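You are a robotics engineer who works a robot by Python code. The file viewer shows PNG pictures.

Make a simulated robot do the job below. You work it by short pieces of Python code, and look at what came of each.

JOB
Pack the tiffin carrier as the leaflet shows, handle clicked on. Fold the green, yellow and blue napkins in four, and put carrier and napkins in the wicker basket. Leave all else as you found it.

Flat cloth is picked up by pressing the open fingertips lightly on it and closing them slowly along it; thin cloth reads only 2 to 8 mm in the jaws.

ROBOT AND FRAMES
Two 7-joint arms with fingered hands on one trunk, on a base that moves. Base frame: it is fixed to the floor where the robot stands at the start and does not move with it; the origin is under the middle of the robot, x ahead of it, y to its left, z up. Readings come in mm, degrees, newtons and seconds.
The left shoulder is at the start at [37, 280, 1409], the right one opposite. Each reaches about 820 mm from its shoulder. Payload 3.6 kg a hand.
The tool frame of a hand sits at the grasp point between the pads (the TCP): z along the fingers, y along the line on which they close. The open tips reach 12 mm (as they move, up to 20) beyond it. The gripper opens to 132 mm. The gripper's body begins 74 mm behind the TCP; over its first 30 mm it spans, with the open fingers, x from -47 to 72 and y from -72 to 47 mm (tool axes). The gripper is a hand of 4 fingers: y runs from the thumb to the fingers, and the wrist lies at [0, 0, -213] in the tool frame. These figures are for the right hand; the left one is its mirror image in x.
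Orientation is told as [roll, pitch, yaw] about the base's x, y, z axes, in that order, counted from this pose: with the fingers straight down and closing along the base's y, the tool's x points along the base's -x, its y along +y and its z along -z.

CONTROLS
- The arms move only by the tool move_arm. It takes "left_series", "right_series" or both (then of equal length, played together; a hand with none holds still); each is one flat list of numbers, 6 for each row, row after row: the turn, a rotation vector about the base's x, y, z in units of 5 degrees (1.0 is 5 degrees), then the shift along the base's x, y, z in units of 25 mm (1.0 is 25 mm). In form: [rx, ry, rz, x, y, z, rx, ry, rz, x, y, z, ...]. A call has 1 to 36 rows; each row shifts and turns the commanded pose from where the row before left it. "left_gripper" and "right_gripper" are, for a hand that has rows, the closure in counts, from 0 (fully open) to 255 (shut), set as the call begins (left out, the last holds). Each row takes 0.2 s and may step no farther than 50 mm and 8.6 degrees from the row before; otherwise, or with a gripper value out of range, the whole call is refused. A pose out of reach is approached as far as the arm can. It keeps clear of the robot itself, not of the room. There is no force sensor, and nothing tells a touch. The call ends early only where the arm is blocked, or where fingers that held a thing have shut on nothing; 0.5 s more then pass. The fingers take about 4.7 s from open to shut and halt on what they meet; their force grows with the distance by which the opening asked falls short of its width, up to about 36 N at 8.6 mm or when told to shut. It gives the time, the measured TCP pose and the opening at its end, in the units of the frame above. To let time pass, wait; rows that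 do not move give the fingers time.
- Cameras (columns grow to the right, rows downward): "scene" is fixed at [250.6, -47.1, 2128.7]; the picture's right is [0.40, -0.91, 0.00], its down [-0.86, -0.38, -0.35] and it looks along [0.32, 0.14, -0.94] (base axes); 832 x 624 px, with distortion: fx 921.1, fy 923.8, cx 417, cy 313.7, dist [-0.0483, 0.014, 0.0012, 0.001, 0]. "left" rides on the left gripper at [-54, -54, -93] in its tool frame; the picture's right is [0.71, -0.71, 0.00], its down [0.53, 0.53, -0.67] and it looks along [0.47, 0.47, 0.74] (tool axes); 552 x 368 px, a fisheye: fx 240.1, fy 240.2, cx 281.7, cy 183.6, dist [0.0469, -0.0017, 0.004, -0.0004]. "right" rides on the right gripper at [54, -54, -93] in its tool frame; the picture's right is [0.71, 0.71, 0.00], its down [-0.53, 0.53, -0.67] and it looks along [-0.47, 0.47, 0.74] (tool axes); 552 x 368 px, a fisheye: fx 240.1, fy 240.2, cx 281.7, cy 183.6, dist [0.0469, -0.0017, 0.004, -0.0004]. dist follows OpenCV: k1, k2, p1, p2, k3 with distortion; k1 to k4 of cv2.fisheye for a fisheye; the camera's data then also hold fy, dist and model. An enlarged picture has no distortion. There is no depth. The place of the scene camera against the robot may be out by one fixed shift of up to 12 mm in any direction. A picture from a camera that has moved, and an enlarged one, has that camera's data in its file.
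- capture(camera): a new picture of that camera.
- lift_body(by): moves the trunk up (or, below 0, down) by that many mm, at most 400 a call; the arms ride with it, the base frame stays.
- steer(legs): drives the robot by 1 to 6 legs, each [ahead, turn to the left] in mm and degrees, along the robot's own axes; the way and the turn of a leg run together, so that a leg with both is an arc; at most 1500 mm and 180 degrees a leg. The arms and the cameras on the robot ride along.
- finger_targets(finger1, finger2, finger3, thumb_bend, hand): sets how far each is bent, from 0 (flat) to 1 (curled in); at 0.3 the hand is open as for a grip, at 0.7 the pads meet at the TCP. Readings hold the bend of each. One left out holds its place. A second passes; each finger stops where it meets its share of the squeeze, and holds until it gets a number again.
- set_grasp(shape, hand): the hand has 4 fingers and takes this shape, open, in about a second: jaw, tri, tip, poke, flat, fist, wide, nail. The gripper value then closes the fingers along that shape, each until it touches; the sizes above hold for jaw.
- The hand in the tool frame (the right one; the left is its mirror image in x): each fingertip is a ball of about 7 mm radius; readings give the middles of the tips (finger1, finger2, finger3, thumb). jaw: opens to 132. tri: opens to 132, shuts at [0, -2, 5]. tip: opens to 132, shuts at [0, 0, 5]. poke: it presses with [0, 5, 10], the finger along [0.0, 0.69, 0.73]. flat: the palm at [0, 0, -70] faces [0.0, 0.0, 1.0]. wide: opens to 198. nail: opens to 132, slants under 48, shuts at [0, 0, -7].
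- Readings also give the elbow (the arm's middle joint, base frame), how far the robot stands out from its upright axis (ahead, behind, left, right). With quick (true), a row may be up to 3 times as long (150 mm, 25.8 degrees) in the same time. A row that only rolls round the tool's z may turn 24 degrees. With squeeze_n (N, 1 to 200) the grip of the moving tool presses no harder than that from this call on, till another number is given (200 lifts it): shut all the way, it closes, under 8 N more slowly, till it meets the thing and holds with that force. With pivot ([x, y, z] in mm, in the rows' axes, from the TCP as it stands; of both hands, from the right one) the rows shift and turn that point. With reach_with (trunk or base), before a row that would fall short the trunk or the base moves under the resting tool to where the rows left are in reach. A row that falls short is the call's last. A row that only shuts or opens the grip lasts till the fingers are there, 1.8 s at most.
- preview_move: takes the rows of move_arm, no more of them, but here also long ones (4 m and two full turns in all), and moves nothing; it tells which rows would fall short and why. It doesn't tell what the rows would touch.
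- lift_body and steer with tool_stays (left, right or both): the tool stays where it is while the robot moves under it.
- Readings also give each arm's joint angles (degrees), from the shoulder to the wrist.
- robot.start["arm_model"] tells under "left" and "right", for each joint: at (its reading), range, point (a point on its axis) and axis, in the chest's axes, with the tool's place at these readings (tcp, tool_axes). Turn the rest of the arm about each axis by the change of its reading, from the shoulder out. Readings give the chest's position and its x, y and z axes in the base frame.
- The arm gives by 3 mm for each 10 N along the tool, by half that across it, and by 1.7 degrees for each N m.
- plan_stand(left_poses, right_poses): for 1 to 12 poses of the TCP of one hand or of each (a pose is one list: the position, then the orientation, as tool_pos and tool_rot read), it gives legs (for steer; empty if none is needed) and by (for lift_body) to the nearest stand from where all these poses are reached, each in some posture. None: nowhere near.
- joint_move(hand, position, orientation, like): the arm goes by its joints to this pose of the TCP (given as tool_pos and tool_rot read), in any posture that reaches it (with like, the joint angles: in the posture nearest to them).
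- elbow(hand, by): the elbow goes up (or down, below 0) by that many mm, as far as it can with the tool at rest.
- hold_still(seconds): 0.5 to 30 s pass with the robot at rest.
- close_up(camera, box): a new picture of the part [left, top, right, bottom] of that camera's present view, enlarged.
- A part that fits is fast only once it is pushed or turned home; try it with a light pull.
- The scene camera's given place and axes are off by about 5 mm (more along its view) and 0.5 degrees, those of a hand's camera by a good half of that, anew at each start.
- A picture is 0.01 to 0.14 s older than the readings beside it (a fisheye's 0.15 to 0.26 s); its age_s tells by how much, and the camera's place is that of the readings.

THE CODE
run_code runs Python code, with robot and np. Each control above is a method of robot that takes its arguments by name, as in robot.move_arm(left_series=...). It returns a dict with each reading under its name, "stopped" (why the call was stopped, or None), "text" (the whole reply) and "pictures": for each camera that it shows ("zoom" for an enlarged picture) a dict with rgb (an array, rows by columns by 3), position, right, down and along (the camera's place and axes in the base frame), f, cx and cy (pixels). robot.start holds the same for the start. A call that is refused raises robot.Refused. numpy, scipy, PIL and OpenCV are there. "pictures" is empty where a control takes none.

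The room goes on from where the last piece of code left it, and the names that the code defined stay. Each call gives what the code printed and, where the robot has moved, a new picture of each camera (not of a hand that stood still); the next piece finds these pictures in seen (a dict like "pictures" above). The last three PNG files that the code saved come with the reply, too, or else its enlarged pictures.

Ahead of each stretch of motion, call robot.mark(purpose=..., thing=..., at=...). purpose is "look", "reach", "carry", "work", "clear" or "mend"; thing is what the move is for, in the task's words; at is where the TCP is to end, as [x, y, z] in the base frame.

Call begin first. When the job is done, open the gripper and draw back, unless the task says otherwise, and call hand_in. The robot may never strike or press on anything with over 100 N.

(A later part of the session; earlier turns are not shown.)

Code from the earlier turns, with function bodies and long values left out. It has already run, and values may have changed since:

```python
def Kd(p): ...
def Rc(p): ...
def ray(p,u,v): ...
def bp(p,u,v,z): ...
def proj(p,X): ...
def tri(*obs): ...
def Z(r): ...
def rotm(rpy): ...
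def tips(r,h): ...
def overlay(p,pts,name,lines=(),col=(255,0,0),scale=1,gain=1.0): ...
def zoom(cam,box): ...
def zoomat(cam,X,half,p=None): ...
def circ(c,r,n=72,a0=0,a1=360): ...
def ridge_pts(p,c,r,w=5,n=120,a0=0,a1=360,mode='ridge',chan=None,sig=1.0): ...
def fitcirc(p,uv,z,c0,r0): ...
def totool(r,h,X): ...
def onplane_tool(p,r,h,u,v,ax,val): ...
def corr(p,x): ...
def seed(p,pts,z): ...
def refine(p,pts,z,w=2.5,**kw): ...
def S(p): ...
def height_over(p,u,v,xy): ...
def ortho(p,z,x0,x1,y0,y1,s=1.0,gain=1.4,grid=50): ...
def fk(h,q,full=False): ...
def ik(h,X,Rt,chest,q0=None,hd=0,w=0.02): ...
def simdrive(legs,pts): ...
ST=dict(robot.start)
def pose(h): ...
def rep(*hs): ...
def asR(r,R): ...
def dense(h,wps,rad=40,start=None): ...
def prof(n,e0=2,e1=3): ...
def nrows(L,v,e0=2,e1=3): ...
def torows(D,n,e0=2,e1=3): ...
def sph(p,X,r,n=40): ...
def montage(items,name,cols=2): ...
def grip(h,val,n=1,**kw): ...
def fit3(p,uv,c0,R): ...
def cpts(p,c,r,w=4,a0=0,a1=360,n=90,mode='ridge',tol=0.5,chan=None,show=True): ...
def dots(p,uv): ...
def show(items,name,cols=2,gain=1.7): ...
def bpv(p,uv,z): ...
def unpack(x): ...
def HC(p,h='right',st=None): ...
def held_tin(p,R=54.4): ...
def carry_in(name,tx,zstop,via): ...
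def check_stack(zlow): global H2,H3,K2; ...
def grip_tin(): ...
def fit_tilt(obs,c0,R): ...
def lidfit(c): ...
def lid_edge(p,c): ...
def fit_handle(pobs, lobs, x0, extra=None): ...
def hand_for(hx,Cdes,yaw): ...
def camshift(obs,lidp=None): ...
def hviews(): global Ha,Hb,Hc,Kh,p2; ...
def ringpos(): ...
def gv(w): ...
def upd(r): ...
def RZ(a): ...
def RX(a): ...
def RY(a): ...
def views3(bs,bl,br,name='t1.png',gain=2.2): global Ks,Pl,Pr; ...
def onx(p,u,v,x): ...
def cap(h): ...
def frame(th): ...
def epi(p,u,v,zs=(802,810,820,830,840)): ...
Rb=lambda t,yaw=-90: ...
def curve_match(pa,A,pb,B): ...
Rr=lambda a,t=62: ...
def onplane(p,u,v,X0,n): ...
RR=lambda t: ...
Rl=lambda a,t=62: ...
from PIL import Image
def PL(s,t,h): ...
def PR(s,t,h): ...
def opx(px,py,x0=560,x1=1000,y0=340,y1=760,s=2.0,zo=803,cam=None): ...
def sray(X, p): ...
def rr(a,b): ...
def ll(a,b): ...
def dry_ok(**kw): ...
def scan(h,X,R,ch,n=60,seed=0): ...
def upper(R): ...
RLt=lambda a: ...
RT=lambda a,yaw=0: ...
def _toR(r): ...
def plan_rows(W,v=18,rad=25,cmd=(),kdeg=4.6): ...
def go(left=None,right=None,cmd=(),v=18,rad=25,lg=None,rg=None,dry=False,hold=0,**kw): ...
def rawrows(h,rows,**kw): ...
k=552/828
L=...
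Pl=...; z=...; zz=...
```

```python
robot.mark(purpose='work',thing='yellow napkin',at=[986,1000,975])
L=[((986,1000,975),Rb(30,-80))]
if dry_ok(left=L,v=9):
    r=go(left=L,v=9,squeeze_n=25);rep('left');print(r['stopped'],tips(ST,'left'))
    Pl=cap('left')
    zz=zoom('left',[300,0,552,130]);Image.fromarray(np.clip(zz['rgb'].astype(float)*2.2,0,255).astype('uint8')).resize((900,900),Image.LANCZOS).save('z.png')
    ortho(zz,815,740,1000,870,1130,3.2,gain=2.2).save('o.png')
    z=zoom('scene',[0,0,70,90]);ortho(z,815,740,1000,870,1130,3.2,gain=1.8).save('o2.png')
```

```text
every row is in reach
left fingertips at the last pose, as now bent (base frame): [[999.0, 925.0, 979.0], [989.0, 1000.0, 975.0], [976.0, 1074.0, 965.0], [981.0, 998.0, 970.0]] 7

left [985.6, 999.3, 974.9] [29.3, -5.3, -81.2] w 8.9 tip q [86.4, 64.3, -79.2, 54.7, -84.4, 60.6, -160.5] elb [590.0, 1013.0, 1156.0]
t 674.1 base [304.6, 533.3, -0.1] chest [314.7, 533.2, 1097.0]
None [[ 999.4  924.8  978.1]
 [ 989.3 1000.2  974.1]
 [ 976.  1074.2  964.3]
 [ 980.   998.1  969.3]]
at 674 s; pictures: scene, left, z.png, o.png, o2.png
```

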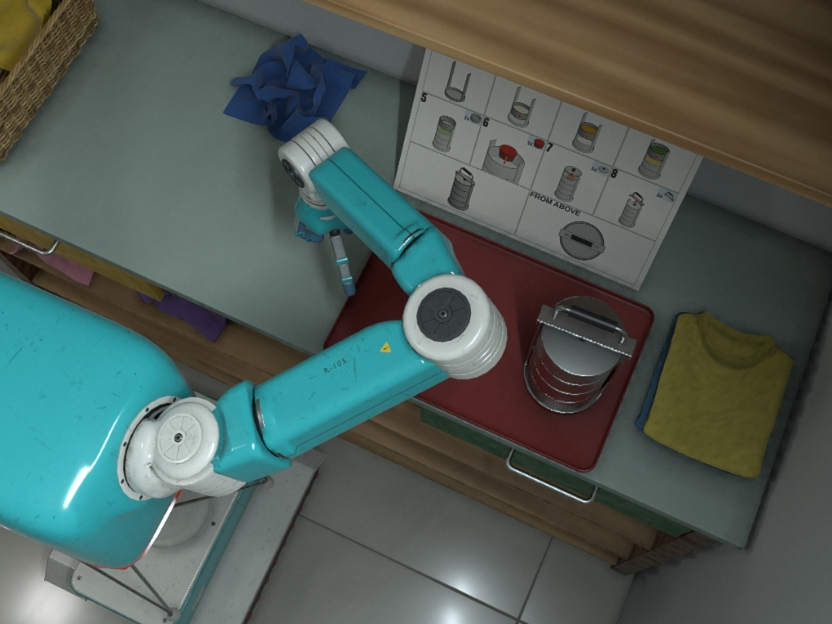

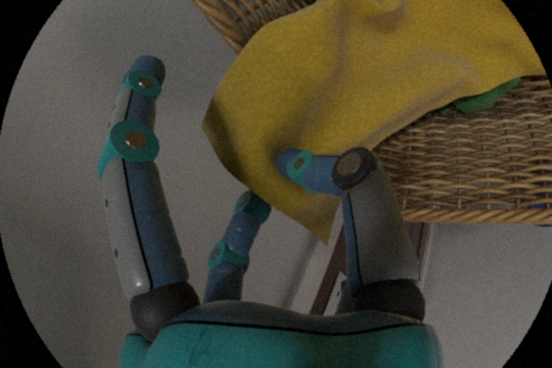

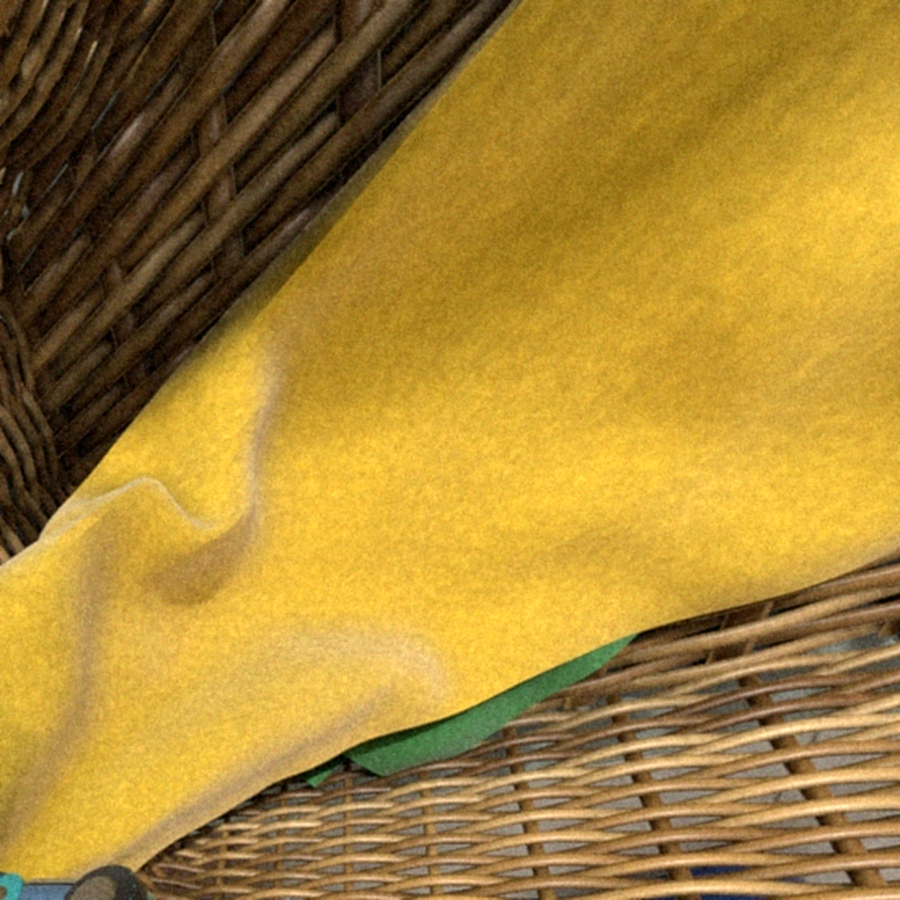

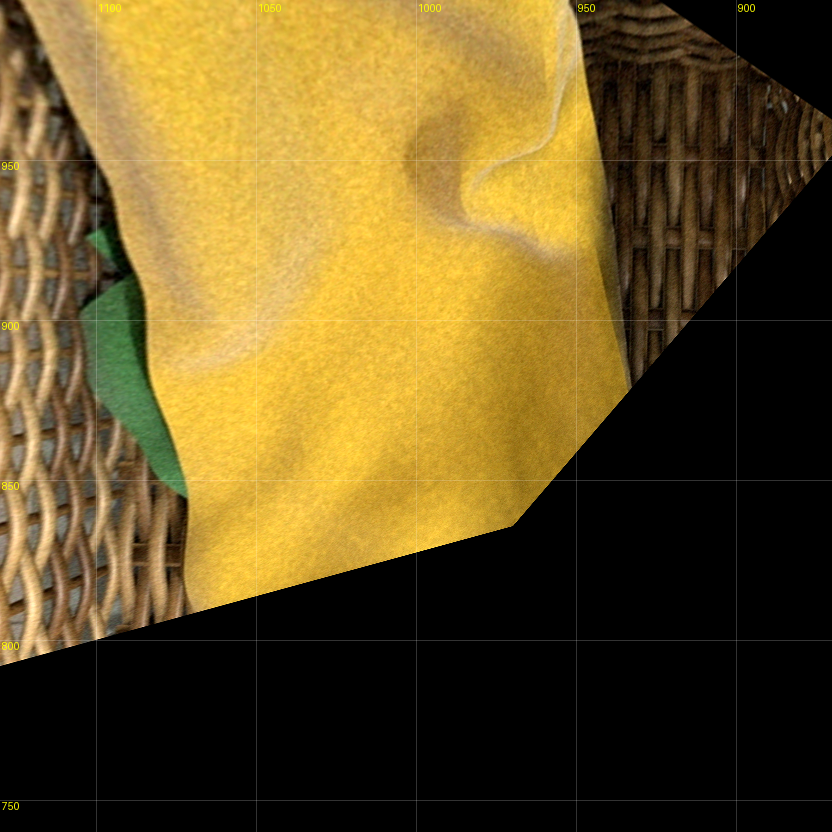

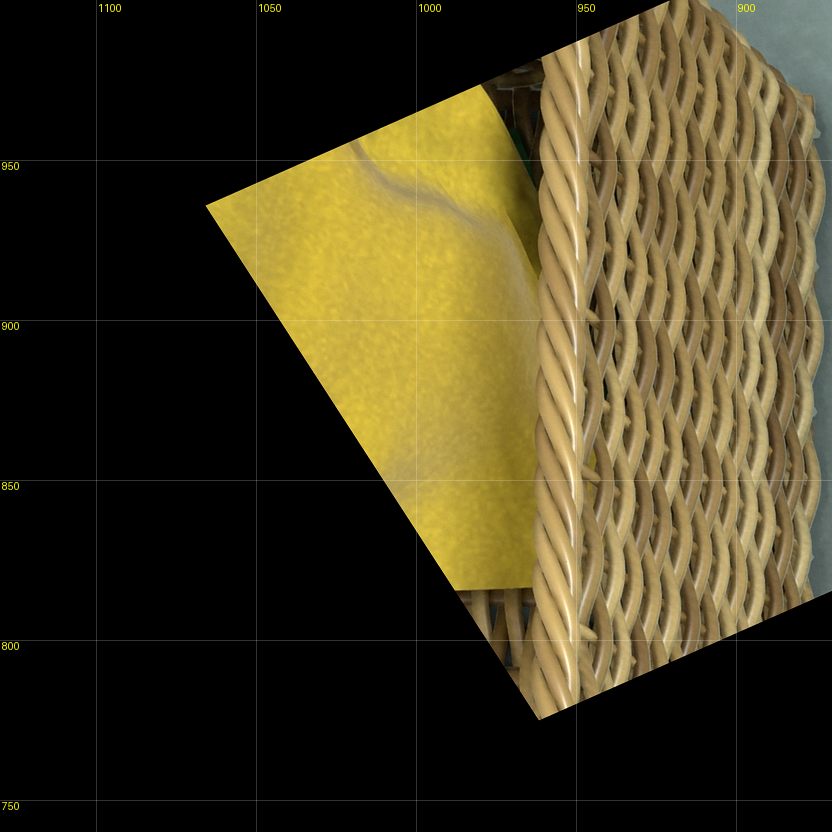

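```python
robot.mark(purpose='work',thing='yellow napkin',at=[862,1005,862])
L=[((962,1012,950),Rb(30,-81)),((945,1015,932),Rb(31,-82)),((905,1011,920),Rb(34,-82)),((874,1007,892),Rb(38,-82)),((862,1005,862),Rb(40,-82))]
if dry_ok(left=L,v=12,rad=20):
    r=go(left=L,v=12,rad=20,squeeze_n=25);rep('left');print(r['stopped'],tips(ST,'left'))
    Pl=cap('left');Image.fromarray(np.clip(Pl['rgb'].astype(float)*2.6,0,255).astype('uint8')).resize((1104,736),Image.LANCZOS).save('l.png')
    ortho(Pl,815,740,1000,870,1130,3.2,gain=2.4).save('o.png')
    z=zoom('scene',[0,0,70,90]);ortho(z,815,740,1000,870,1130,3.2,gain=1.8).save('o2.png')
```

```text
every row is in reach
left fingertips at the last pose, as now bent (base frame): [[872.0, 930.0, 866.0], [865.0, 1006.0, 863.0], [856.0, 1081.0, 853.0], [858.0, 1004.0, 856.0]] 17

left [862.3, 1005.3, 862.4] [39.7, -5.1, -83.8] w 8.9 tip q [69.4, 88.2, -85.9, 101.2, -117.6, 32.8, -122.9] elb [477.1, 1097.0, 1145.0]
t 678.0 base [304.6, 533.3, -0.1] chest [314.7, 533.0, 1096.3]
None [[ 873.3  930.4  865.8]
 [ 866.1 1006.1  862.3]
 [ 856.7 1080.7  852.5]
 [ 857.8 1004.4  855.9]]
at 679 s; pictures: scene, left, l.png, o.png, o2.png
```

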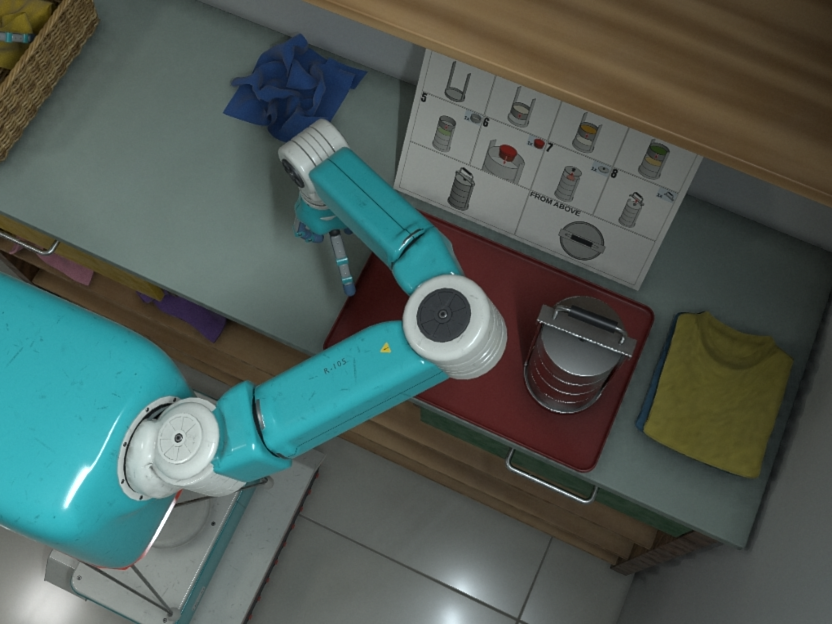

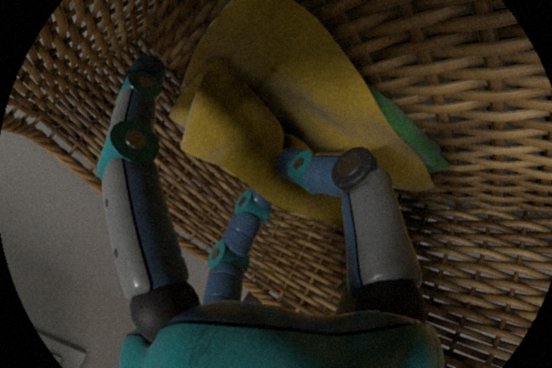

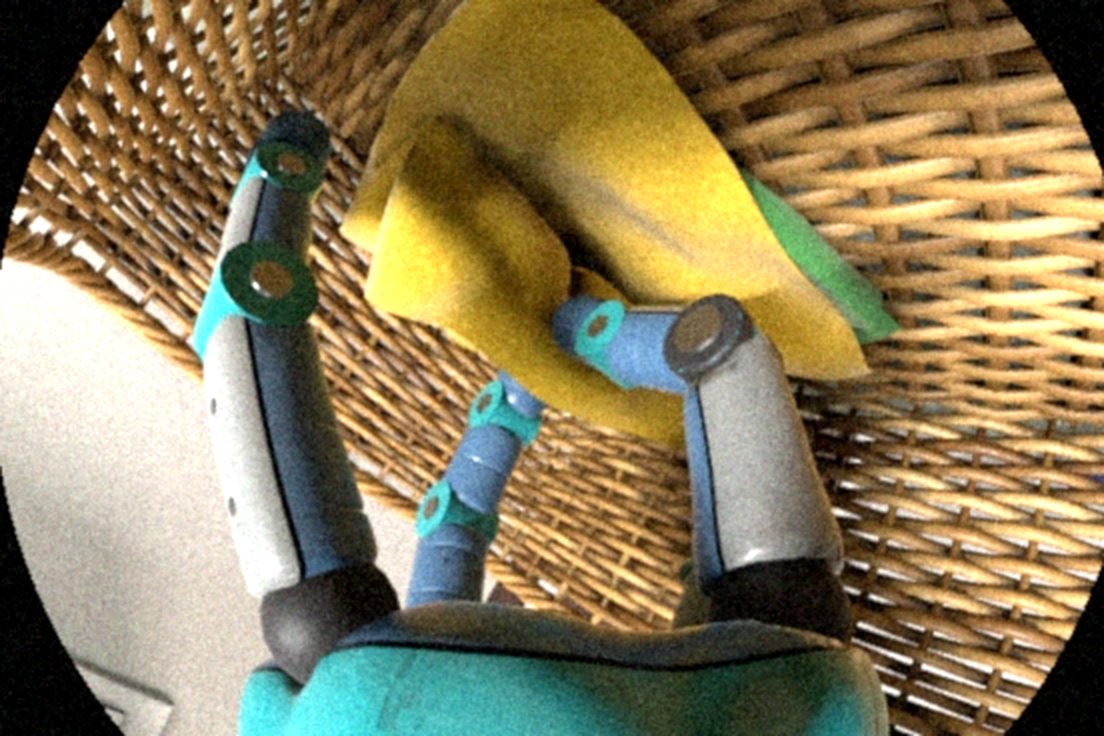

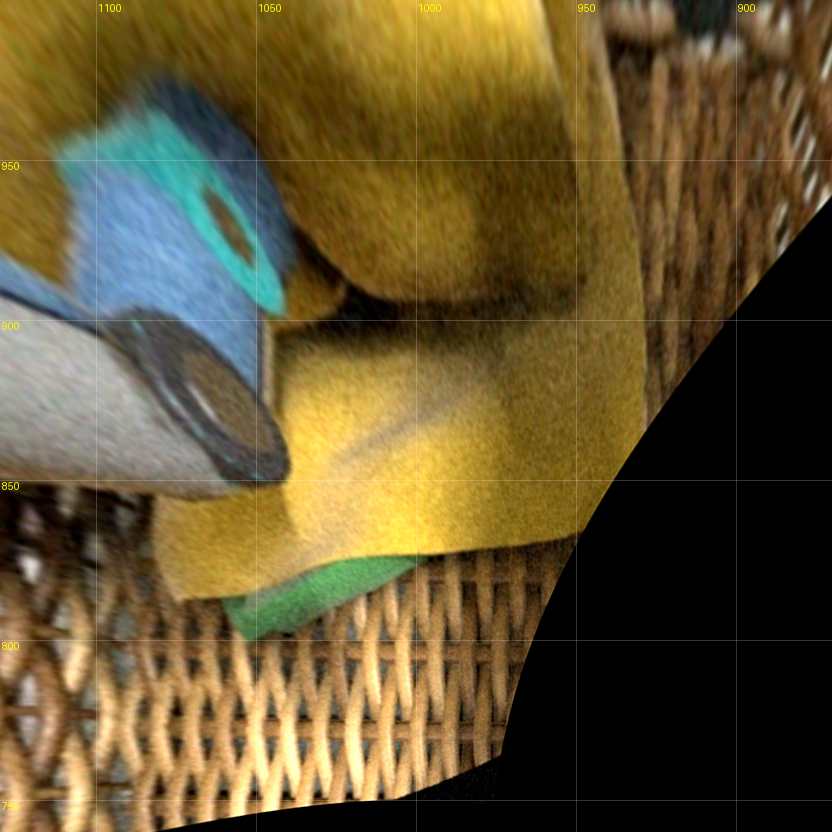

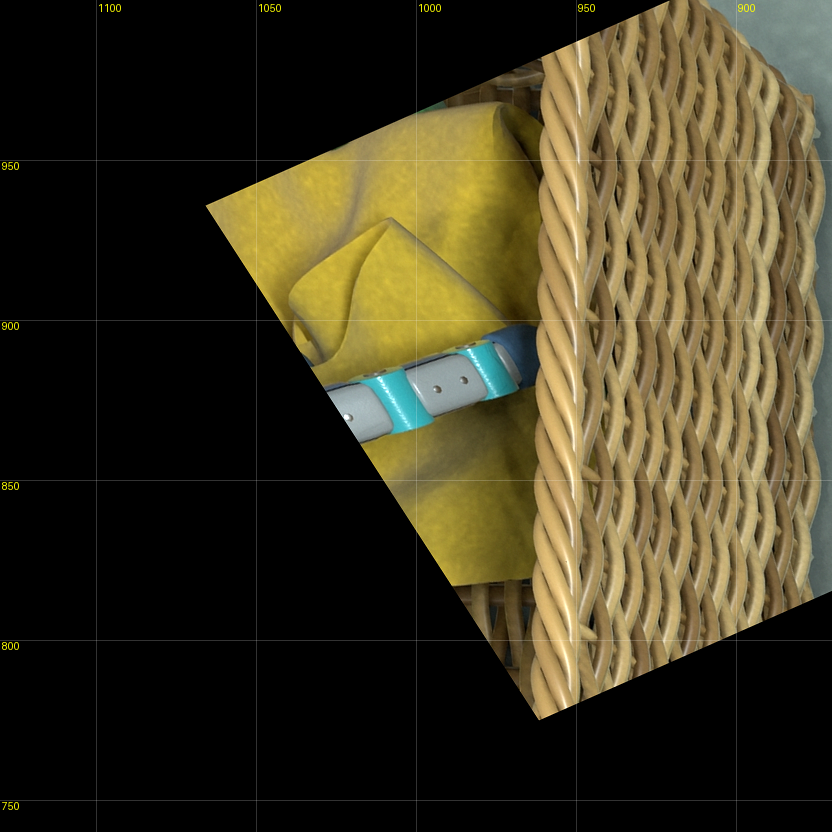

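```python
robot.mark(purpose='work',thing='yellow napkin',at=[846,1003,846])
L=[((850,1004,860),Rb(48,-82)),((846,1003,846),Rb(52,-82))]
if dry_ok(left=L,v=10,rad=10):
    r=go(left=L,v=10,rad=10,squeeze_n=25);rep('left');print(r['stopped'],tips(ST,'left'))
    Pl=cap('left');Image.fromarray(np.clip(Pl['rgb'].astype(float)*2.6,0,255).astype('uint8')).resize((1104,736),Image.LANCZOS).save('l.png')
    z=zoom('scene',[0,0,70,90]);ortho(z,825,740,1000,870,1130,3.2,gain=1.8).save('o2.png')
```

```text
every row is in reach
left fingertips at the last pose, as now bent (base frame): [[855.0, 928.0, 852.0], [849.0, 1003.0, 848.0], [842.0, 1078.0, 836.0], [844.0, 1002.0, 839.0]] 8

left [845.5, 1002.4, 846.2] [51.9, -6.3, -85.0] w 8.9 tip q [51.8, 90.2, -75.0, 108.7, -157.2, 28.0, -90.8] elb [447.9, 1110.0, 1119.8]
t 681.1 base [304.6, 533.3, -0.1] chest [314.6, 533.1, 1096.3]
None [[ 855.6  927.5  851.9]
 [ 849.2 1003.2  846.9]
 [ 842.1 1077.8  835.3]
 [ 842.5 1001.5  838.9]]
at 681 s; pictures: scene, left, l.png, o2.png
```

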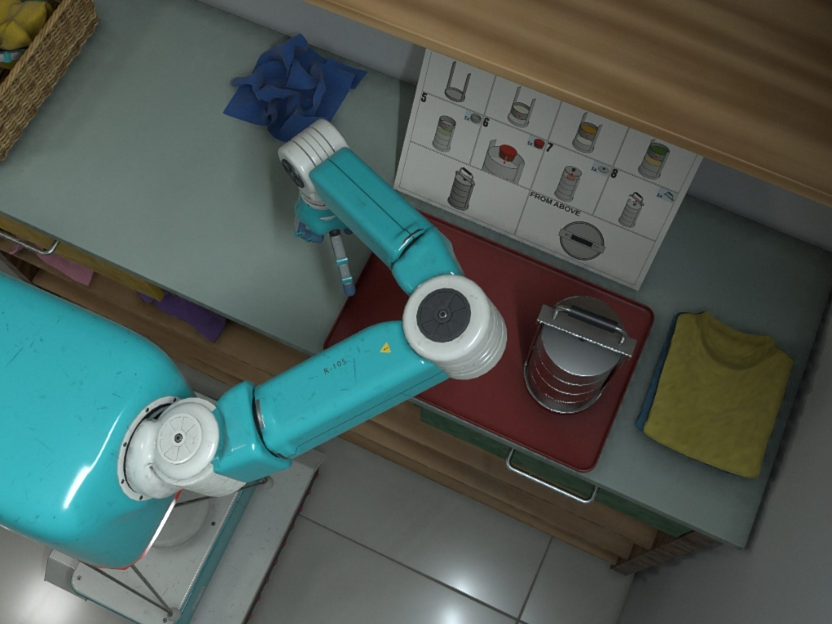

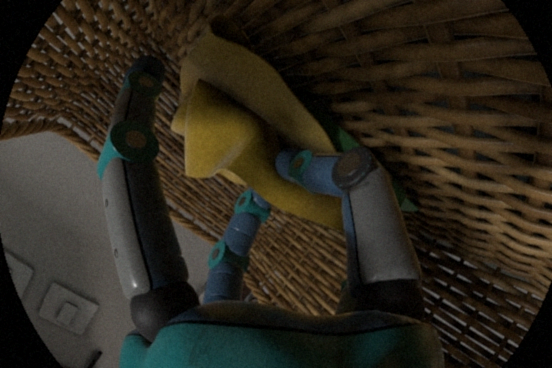

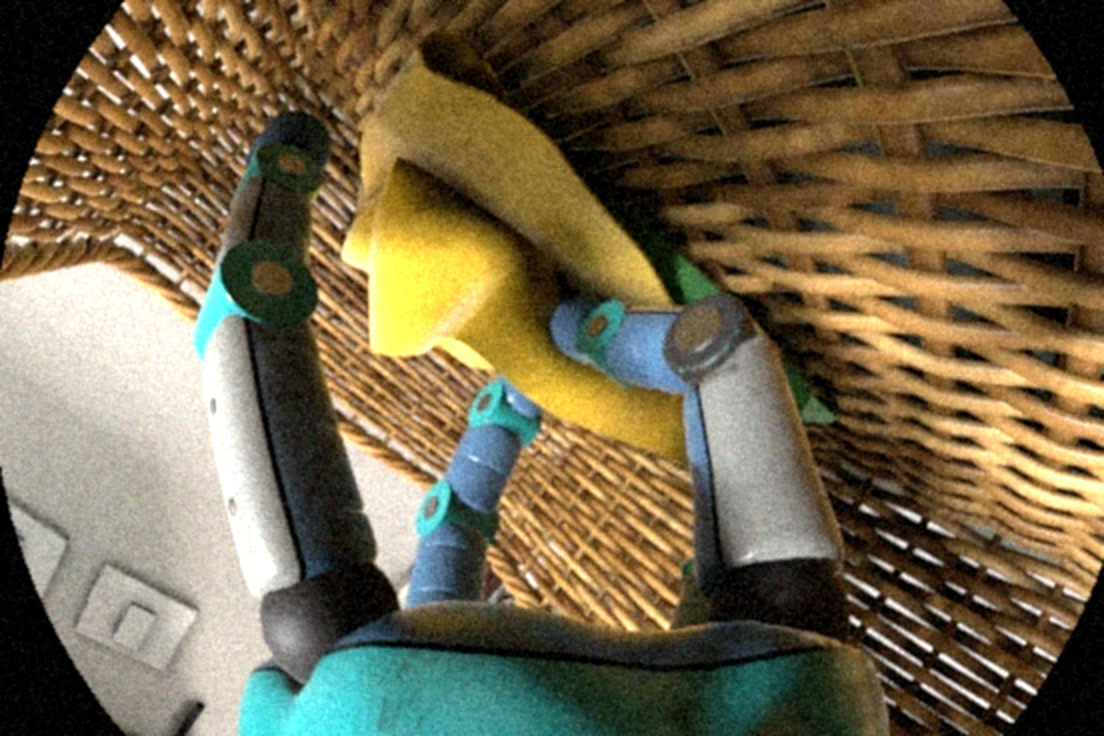

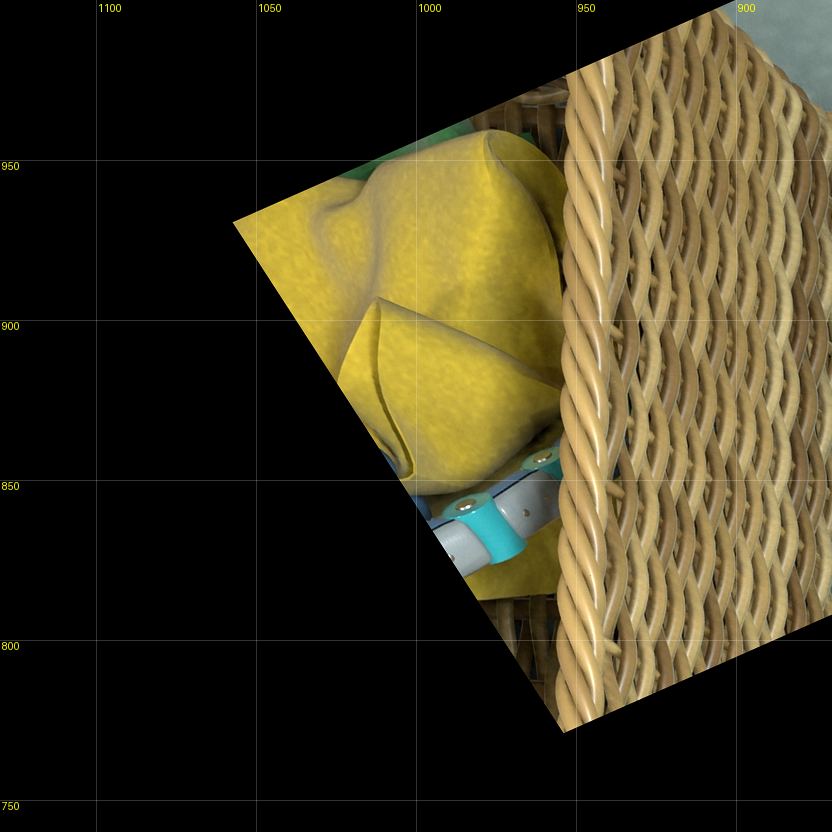

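```python
robot.mark(purpose='clear',thing='yellow napkin',at=[815,998,848])
print(ST['left_bend'])
r=robot.finger_targets(finger2=0.64,thumb_bend=0.63,hand='left');upd(r);rep('left');print(tips(ST,'left'),ST['left_bend'])
L=[((828,1000,846),Rb(46,-82)),((812,998,846),Rb(40,-82)),((806,998,880),Rb(34,-82)),((812,995,965),Rb(15,-80))]
if dry_ok(left=L,v=14,rad=15):
    r=go(left=L,v=14,rad=15);rep('left');print(r['stopped'],tips(ST,'left'))
    Pl=cap('left');Image.fromarray(np.clip(Pl['rgb'].astype(float)*2.6,0,255).astype('uint8')).resize((1104,736),Image.LANCZOS).save('l.png')
    ortho(Pl,825,740,1000,870,1130,3.2,gain=2.4).save('o.png')
    z=zoom('scene',[0,0,70,90]);ortho(z,825,740,1000,870,1130,3.2,gain=1.8).save('o2.png')
```

```text
[0.27, 0.73, 0.27, 0.67]
left [845.7, 1002.5, 846.6] [51.9, -6.3, -85.0] w 62.9 fingers q [51.9, 90.2, -75.0, 108.7, -157.2, 28.0, -90.8] elb [447.9, 1110.0, 1119.8]
t 682.0 base [304.6, 533.3, -0.1] chest [314.6, 533.1, 1096.3]
[[ 855.8  927.6  852.3]
 [ 859.9 1004.1  856.4]
 [ 842.3 1077.9  835.7]
 [ 839.3  999.5  829.1]] [0.27, 0.64, 0.27, 0.64]
every row is in reach
left fingertips at the last pose, as now bent (base frame): [[825.0, 920.0, 965.0], [829.0, 998.0, 965.0], [800.0, 1070.0, 958.0], [796.0, 992.0, 955.0]] 15

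left [812.5, 995.5, 965.2] [14.8, -2.4, -80.7] w 62.9 fingers q [85.0, 89.1, -80.2, 95.8, -83.0, 72.0, -144.9] elb [481.8, 1087.0, 1187.9]
t 685.4 base [304.6, 533.3, -0.1] chest [314.7, 532.8, 1097.7]
None [[ 826.   920.9  964.1]
 [ 829.8  998.2  964.4]
 [ 801.3 1070.5  958.1]
 [ 796.9  992.   955.1]]
at 685 s; pictures: scene, left, l.png, o.png, o2.png
```

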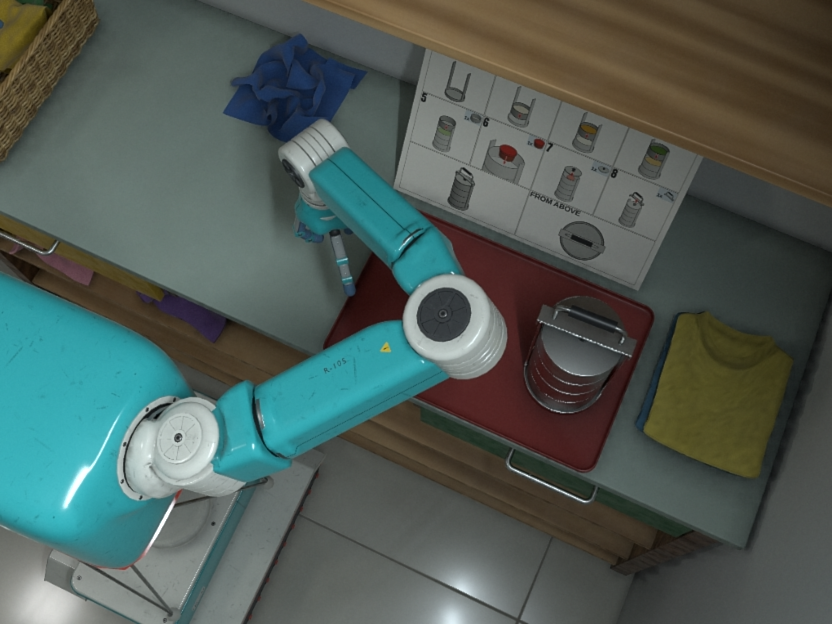

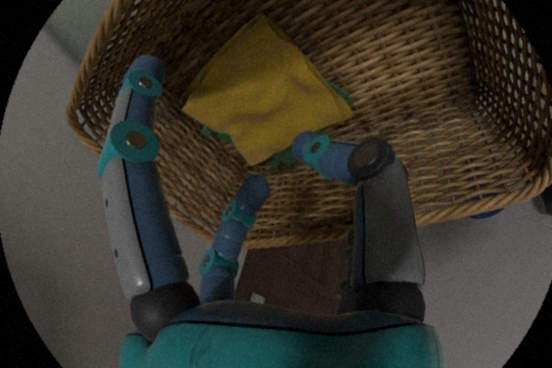

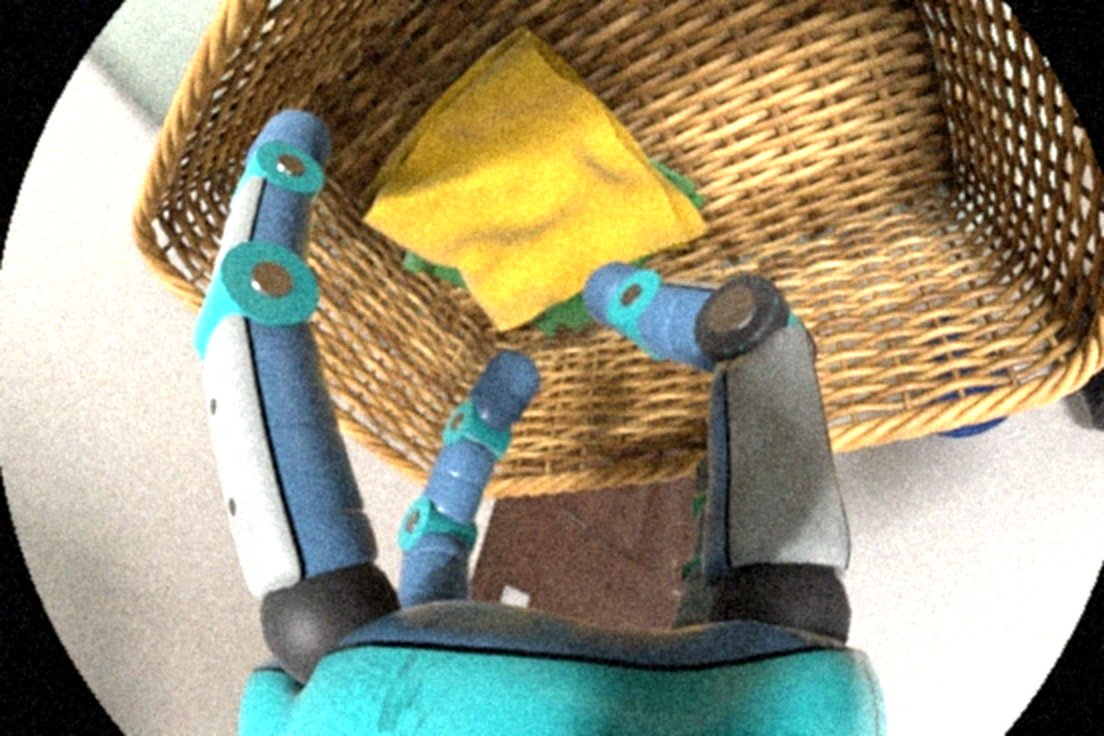

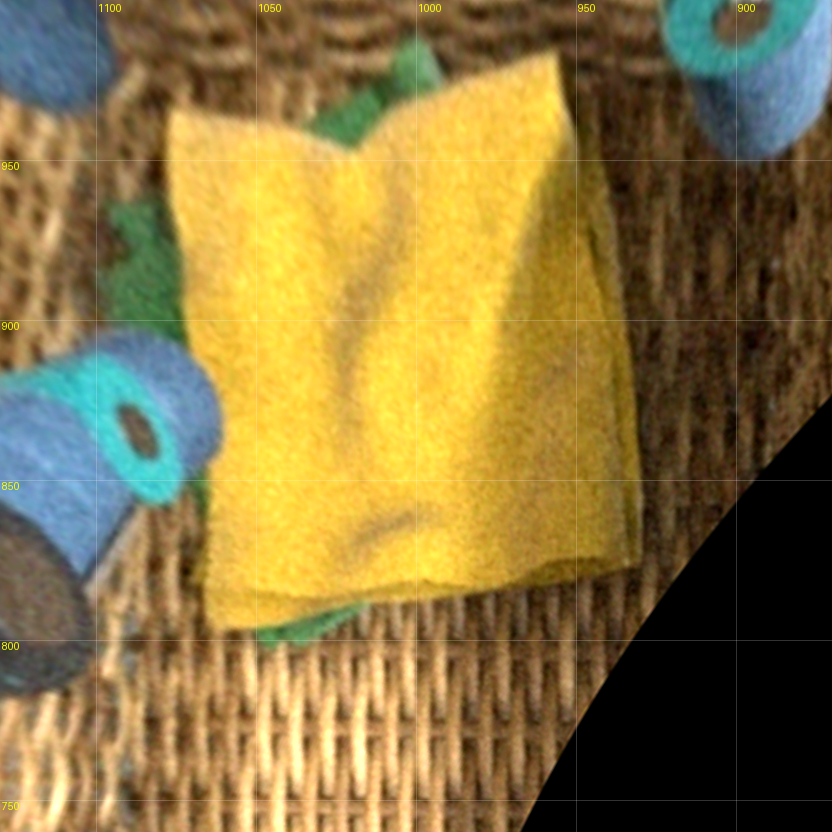

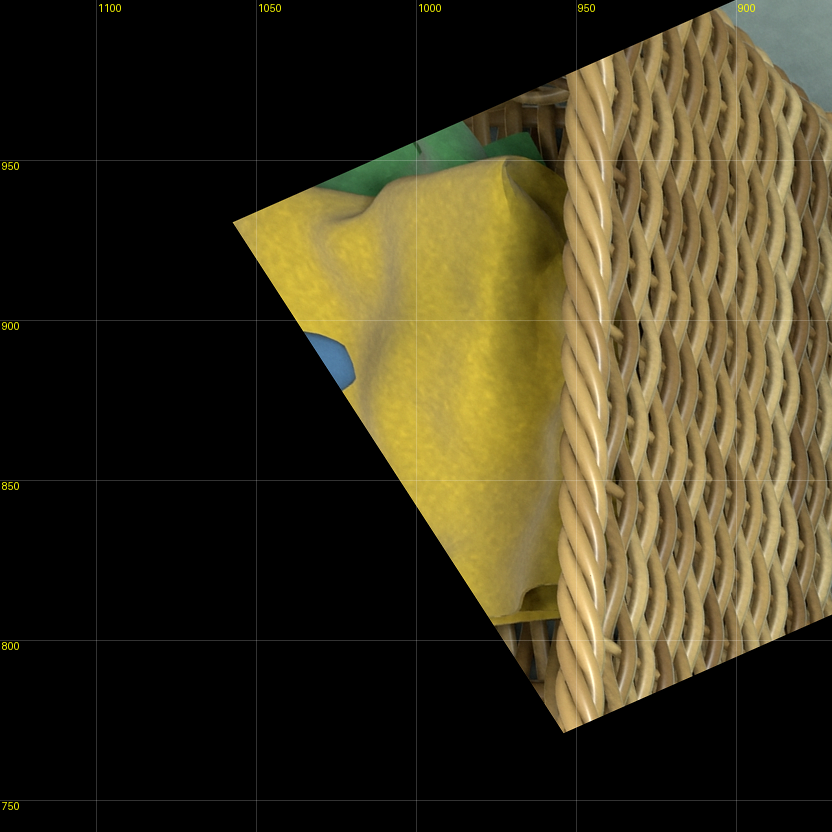

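```python
z=zoom('scene',[215,25,375,160]);Image.fromarray(np.clip(z['rgb'].astype(float)*2.2,0,255).astype('uint8')).save('s.png')
ortho(z,803,870,1100,380,630,3.6,gain=2.2).save('o.png')
print(ST['trunk travel left (down, up)'],ST['stands out'])
for h,X,yw in (('left',[910,587,813],45),('left',[910,587,813],-135),('right',[912,418,813],-40)):
    print(h,yw);dry_ok(**{h:[((X[0]-100,X[1]+(100 if h=='left' else -60),1000),rotm([0,0,yw/2 if abs(yw)<100 else -100])),(X,rotm([0,0,yw]))]},v=30)
```

```text
[-374.0, 301.0] [550.0, 260.0, 620.0, 560.0]
left 45
every row is in reach
left fingertips at the last pose, as now bent (base frame): [[962.0, 641.0, 809.0], [896.0, 599.0, 808.0], [855.0, 533.0, 809.0], [921.0, 574.0, 807.0]] 26

left -135
left hand would fall short: row 19, 20, 21 (row 19: joint 7 at its end (1 is at the shoulder); short by 18.0 mm and 3.0 degrees; another posture of the arm reaches the last pose; with reach_with the robot looks for a place from which the rows are in reach)
left fingertips at the last pose, as now bent (base frame): [[856.0, 533.0, 809.0], [922.0, 575.0, 808.0], [963.0, 641.0, 809.0], [897.0, 599.0, 807.0]] 21

right -40
every row is in reach
right fingertips at the last pose, as now bent (base frame): [[838.0, 480.0, 822.0], [925.0, 434.0, 808.0], [985.0, 356.0, 822.0], [898.0, 402.0, 808.0]] 19
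at 685 s; pictures: scene, s.png, o.png
```

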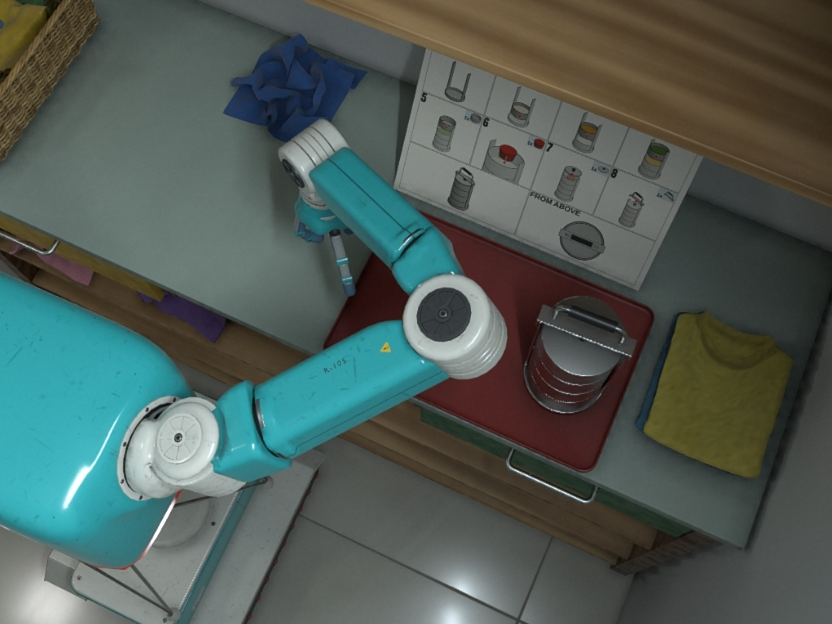

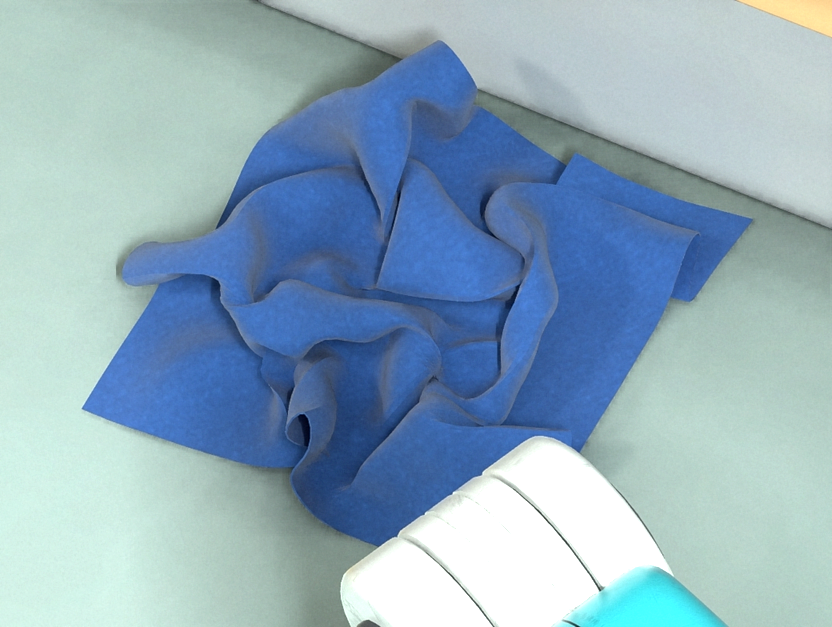

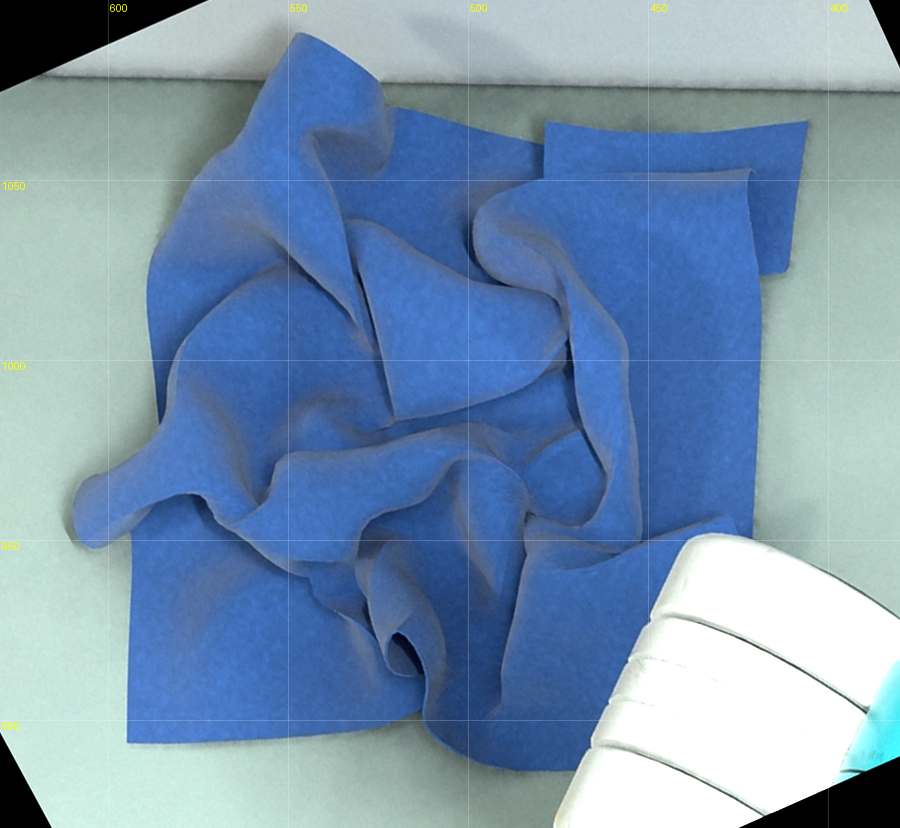

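```python
robot.mark(purpose='reach',thing='blue napkin',at=[916,583,835])
L=[((812,960,1005),Rb(8,-60)),((825,820,1005),rotm([0,0,-15])),((885,650,915),rotm([0,0,35])),((916,583,838),rotm([0,0,45]))]
Rw=[((735,305,950),rotm([0,0,32])),((790,355,935),rotm([0,0,5])),((880,412,895),rotm([0,0,-22])),((913,426,838),rotm([0,0,-30]))]
if dry_ok(left=L,right=Rw,v=26,rad=40):
    r=go(left=L,right=Rw,v=26,rad=40,lg=gv(23),rg=gv(23),squeeze_n=25);rep('left','right');print(r['stopped']);print(tips(ST,'left'),tips(ST,'right'))
    Pl=cap('left');Pr=cap('right')
    ortho(Pl,803,870,980,530,630,7.0,gain=2.6,grid=10).save('l.png')
    ortho(Pr,803,870,980,380,480,7.0,gain=2.6,grid=10).save('r.png')
```

```text
left hand would fall short: row 27 (row 27: the arm is stretched; short by 7.0 mm and 1.0 degrees; the last pose is in reach with the trunk moved by -50.0 mm; with reach_with the robot looks for a place from which the rows are in reach)
left fingertips at the last pose, as now bent (base frame): [[969.0, 637.0, 834.0], [903.0, 595.0, 833.0], [862.0, 529.0, 834.0], [928.0, 570.0, 832.0]]
right fingertips at the last pose, as now bent (base frame): [[830.0, 475.0, 847.0], [923.0, 445.0, 833.0], [9
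at 685 s; pictures: scene
```

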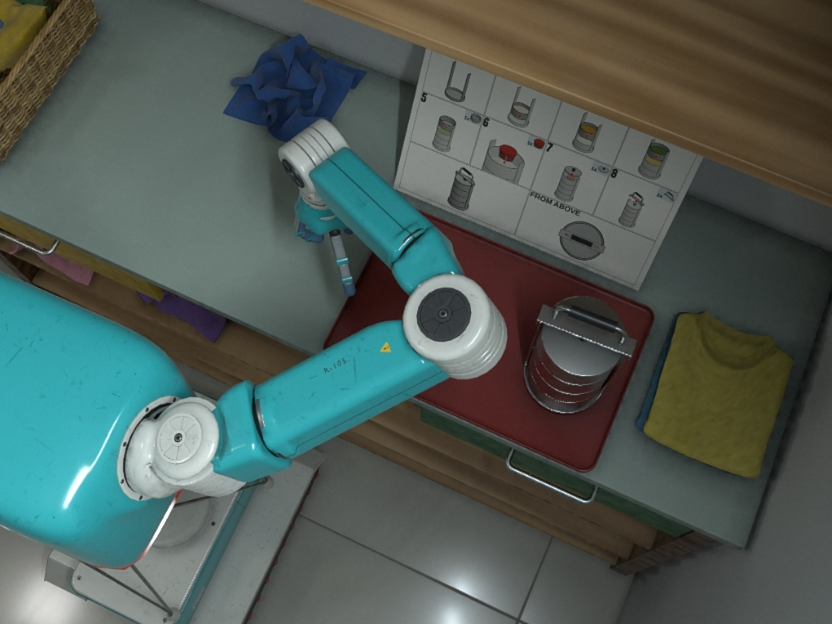

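```python
r=robot.lift_body(by=-55,tool_stays='both');upd(r);rep('left','right');print(r['stopped'],ST['chest axes'])
if dry_ok(left=L,right=Rw,v=26,rad=40):
    r=go(left=L,right=Rw,v=26,rad=40,lg=gv(23),rg=gv(23),squeeze_n=25);rep('left','right');print(r['stopped']);print(tips(ST,'left'),tips(ST,'right'))
    Pl=cap('left');Pr=cap('right')
    ortho(Pl,803,870,980,530,630,7.0,gain=2.6,grid=10).save('l.png')
    ortho(Pr,803,870,980,380,480,7.0,gain=2.6,grid=10).save('r.png')
```

```text
left [812.2, 995.5, 965.5] [14.9, -2.4, -80.7] w 62.9 fingers q [92.8, 91.3, -78.5, 94.8, -80.0, 79.4, -146.1] elb [482.1, 1084.9, 1149.1]
right [714.8, 289.5, 950.2] [-0.2, 0.1, 40.2] w 28.6 tip q [106.7, 73.1, -84.9, 116.2, 110.6, -85.3, -66.6] elb [560.8, 44.0, 1179.1]
t 687.0 base [304.6, 533.3, -0.1] chest [321.2, 533.2, 1043.0]
None [[0.9966, 0.0003, -0.0819], [-0.0003, 1.0, 0.0], [0.0819, 0.0, 0.9966]]
every row is in reach
left fingertips at the last pose, as now bent (base frame): [[969.0, 637.0, 834.0], [904.0, 595.0, 833.0], [862.0, 529.0, 834.0], [929.0, 570.0, 832.0]]
right fingertips at the last pose, as now bent (base frame): [[830.0, 475.0, 846.0], [924.0, 445.0, 832.0], [996.0, 379.0, 846.0], [903.0, 408.0, 832.0]] 27

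left [915.8, 582.6, 837.9] [-0.4, 0.1, 44.9] w 22.3 tip q [100.4, 10.8, -90.3, 28.5, -72.4, 84.1, -8.8] elb [666.2, 732.0, 1071.8]
right [913.5, 427.2, 837.4] [0.2, -0.1, -30.0] w 22.6 tip q [100.1, 24.1, -93.7, 46.3, 109.2, -80.2, -20.2] elb [673.9, 265.0, 1090.0]
t 693.2 base [304.6, 533.3, -0.1] chest [322.0, 533.0, 1041.8]
None
[[980.7 647.6 843.5]
 [902.8 595.5 833.5]
 [847.3 514.2 847.7]
 [928.9 570.2 832.3]] [[831.2 475.3 846.3]
 [922.3 442.2 832.7]
 [993.  381.2 843.8]
 [904.7 412.  833.1]]
at 693 s; pictures: scene, right, left, l.png, r.png
```

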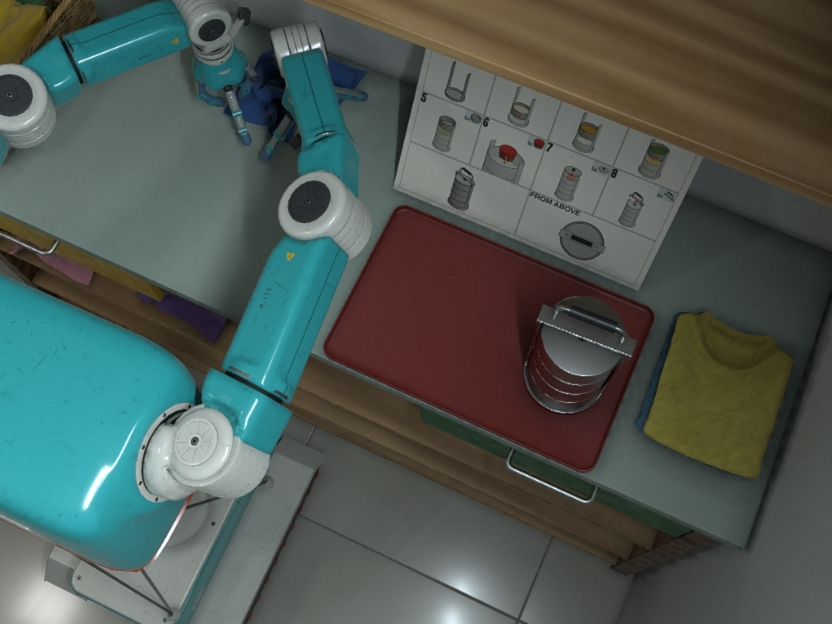

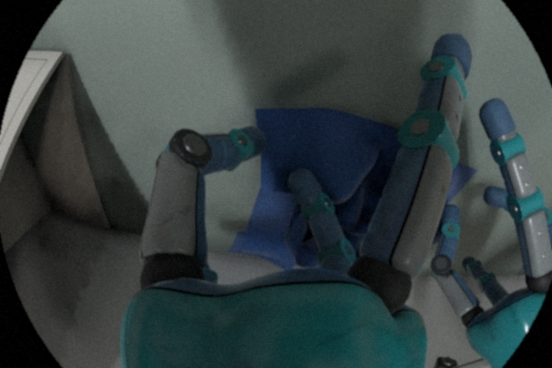

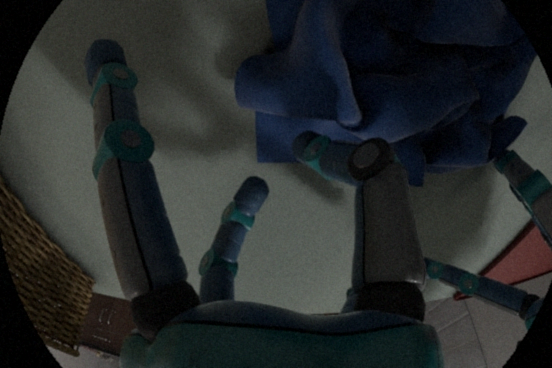

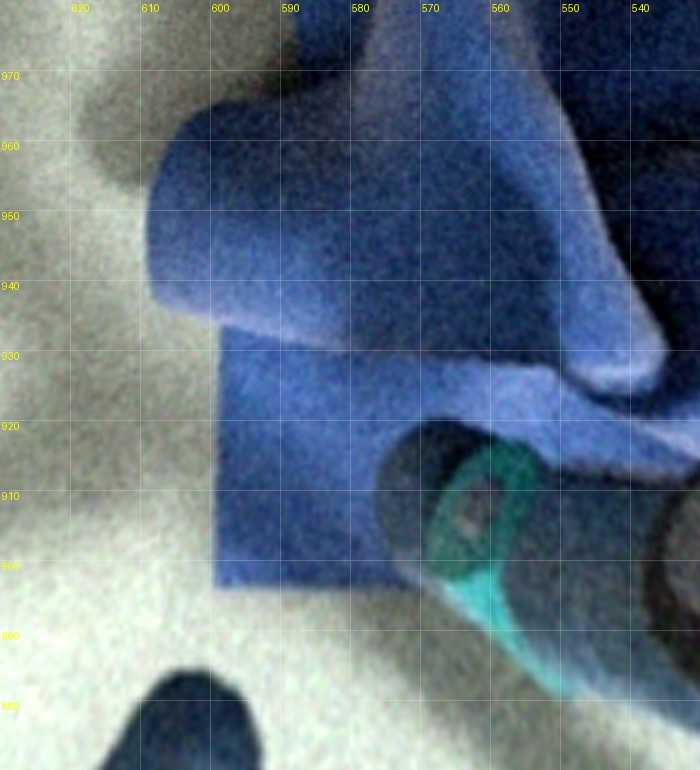

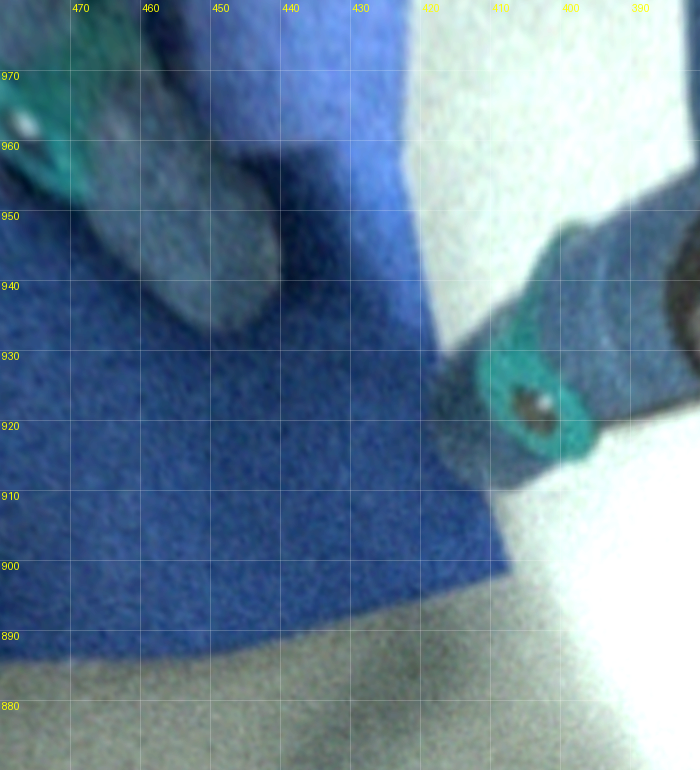

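```python
r=go(left=[((915.2,582.4,812.5),RT(-1.5,45))],right=[((911,428.7,812.5),rotm([0,0,-30]))],v=8,squeeze_n=25);rep('left','right');print(tips(ST,'left'),tips(ST,'right'))
zl=zoom('left',[200,90,360,230]);Image.fromarray(np.clip(zl['rgb'].astype(float)*3.2,0,255).astype('uint8')).save('l0.png')
zr=zoom('right',[200,90,360,230]);Image.fromarray(np.clip(zr['rgb'].astype(float)*3.2,0,255).astype('uint8')).save('r0.png')
```

```text
left [915.4, 582.7, 816.0] [-1.1, -0.2, 45.0] w 23.0 tip q [98.4, 11.5, -90.9, 31.2, -73.4, 80.9, -7.4] elb [666.9, 738.0, 1062.2]
right [910.8, 428.1, 813.0] [-0.1, 0.2, -30.1] w 22.6 tip q [97.8, 22.9, -93.8, 45.7, 108.0, -78.8, -20.0] elb [675.1, 266.9, 1076.0]
t 694.7 base [304.6, 533.3, -0.1] chest [321.5, 532.9, 1042.0]
[[980.1 647.8 822.1]
 [902.5 595.5 811.3]
 [846.9 514.2 825.3]
 [928.6 570.3 810.6]] [[828.6 476.3 822.4]
 [919.6 443.1 808.2]
 [990.3 381.9 818.9]
 [902.  412.9 808.8]]
at 695 s; pictures: scene, right, left, l0.png, r0.png
```

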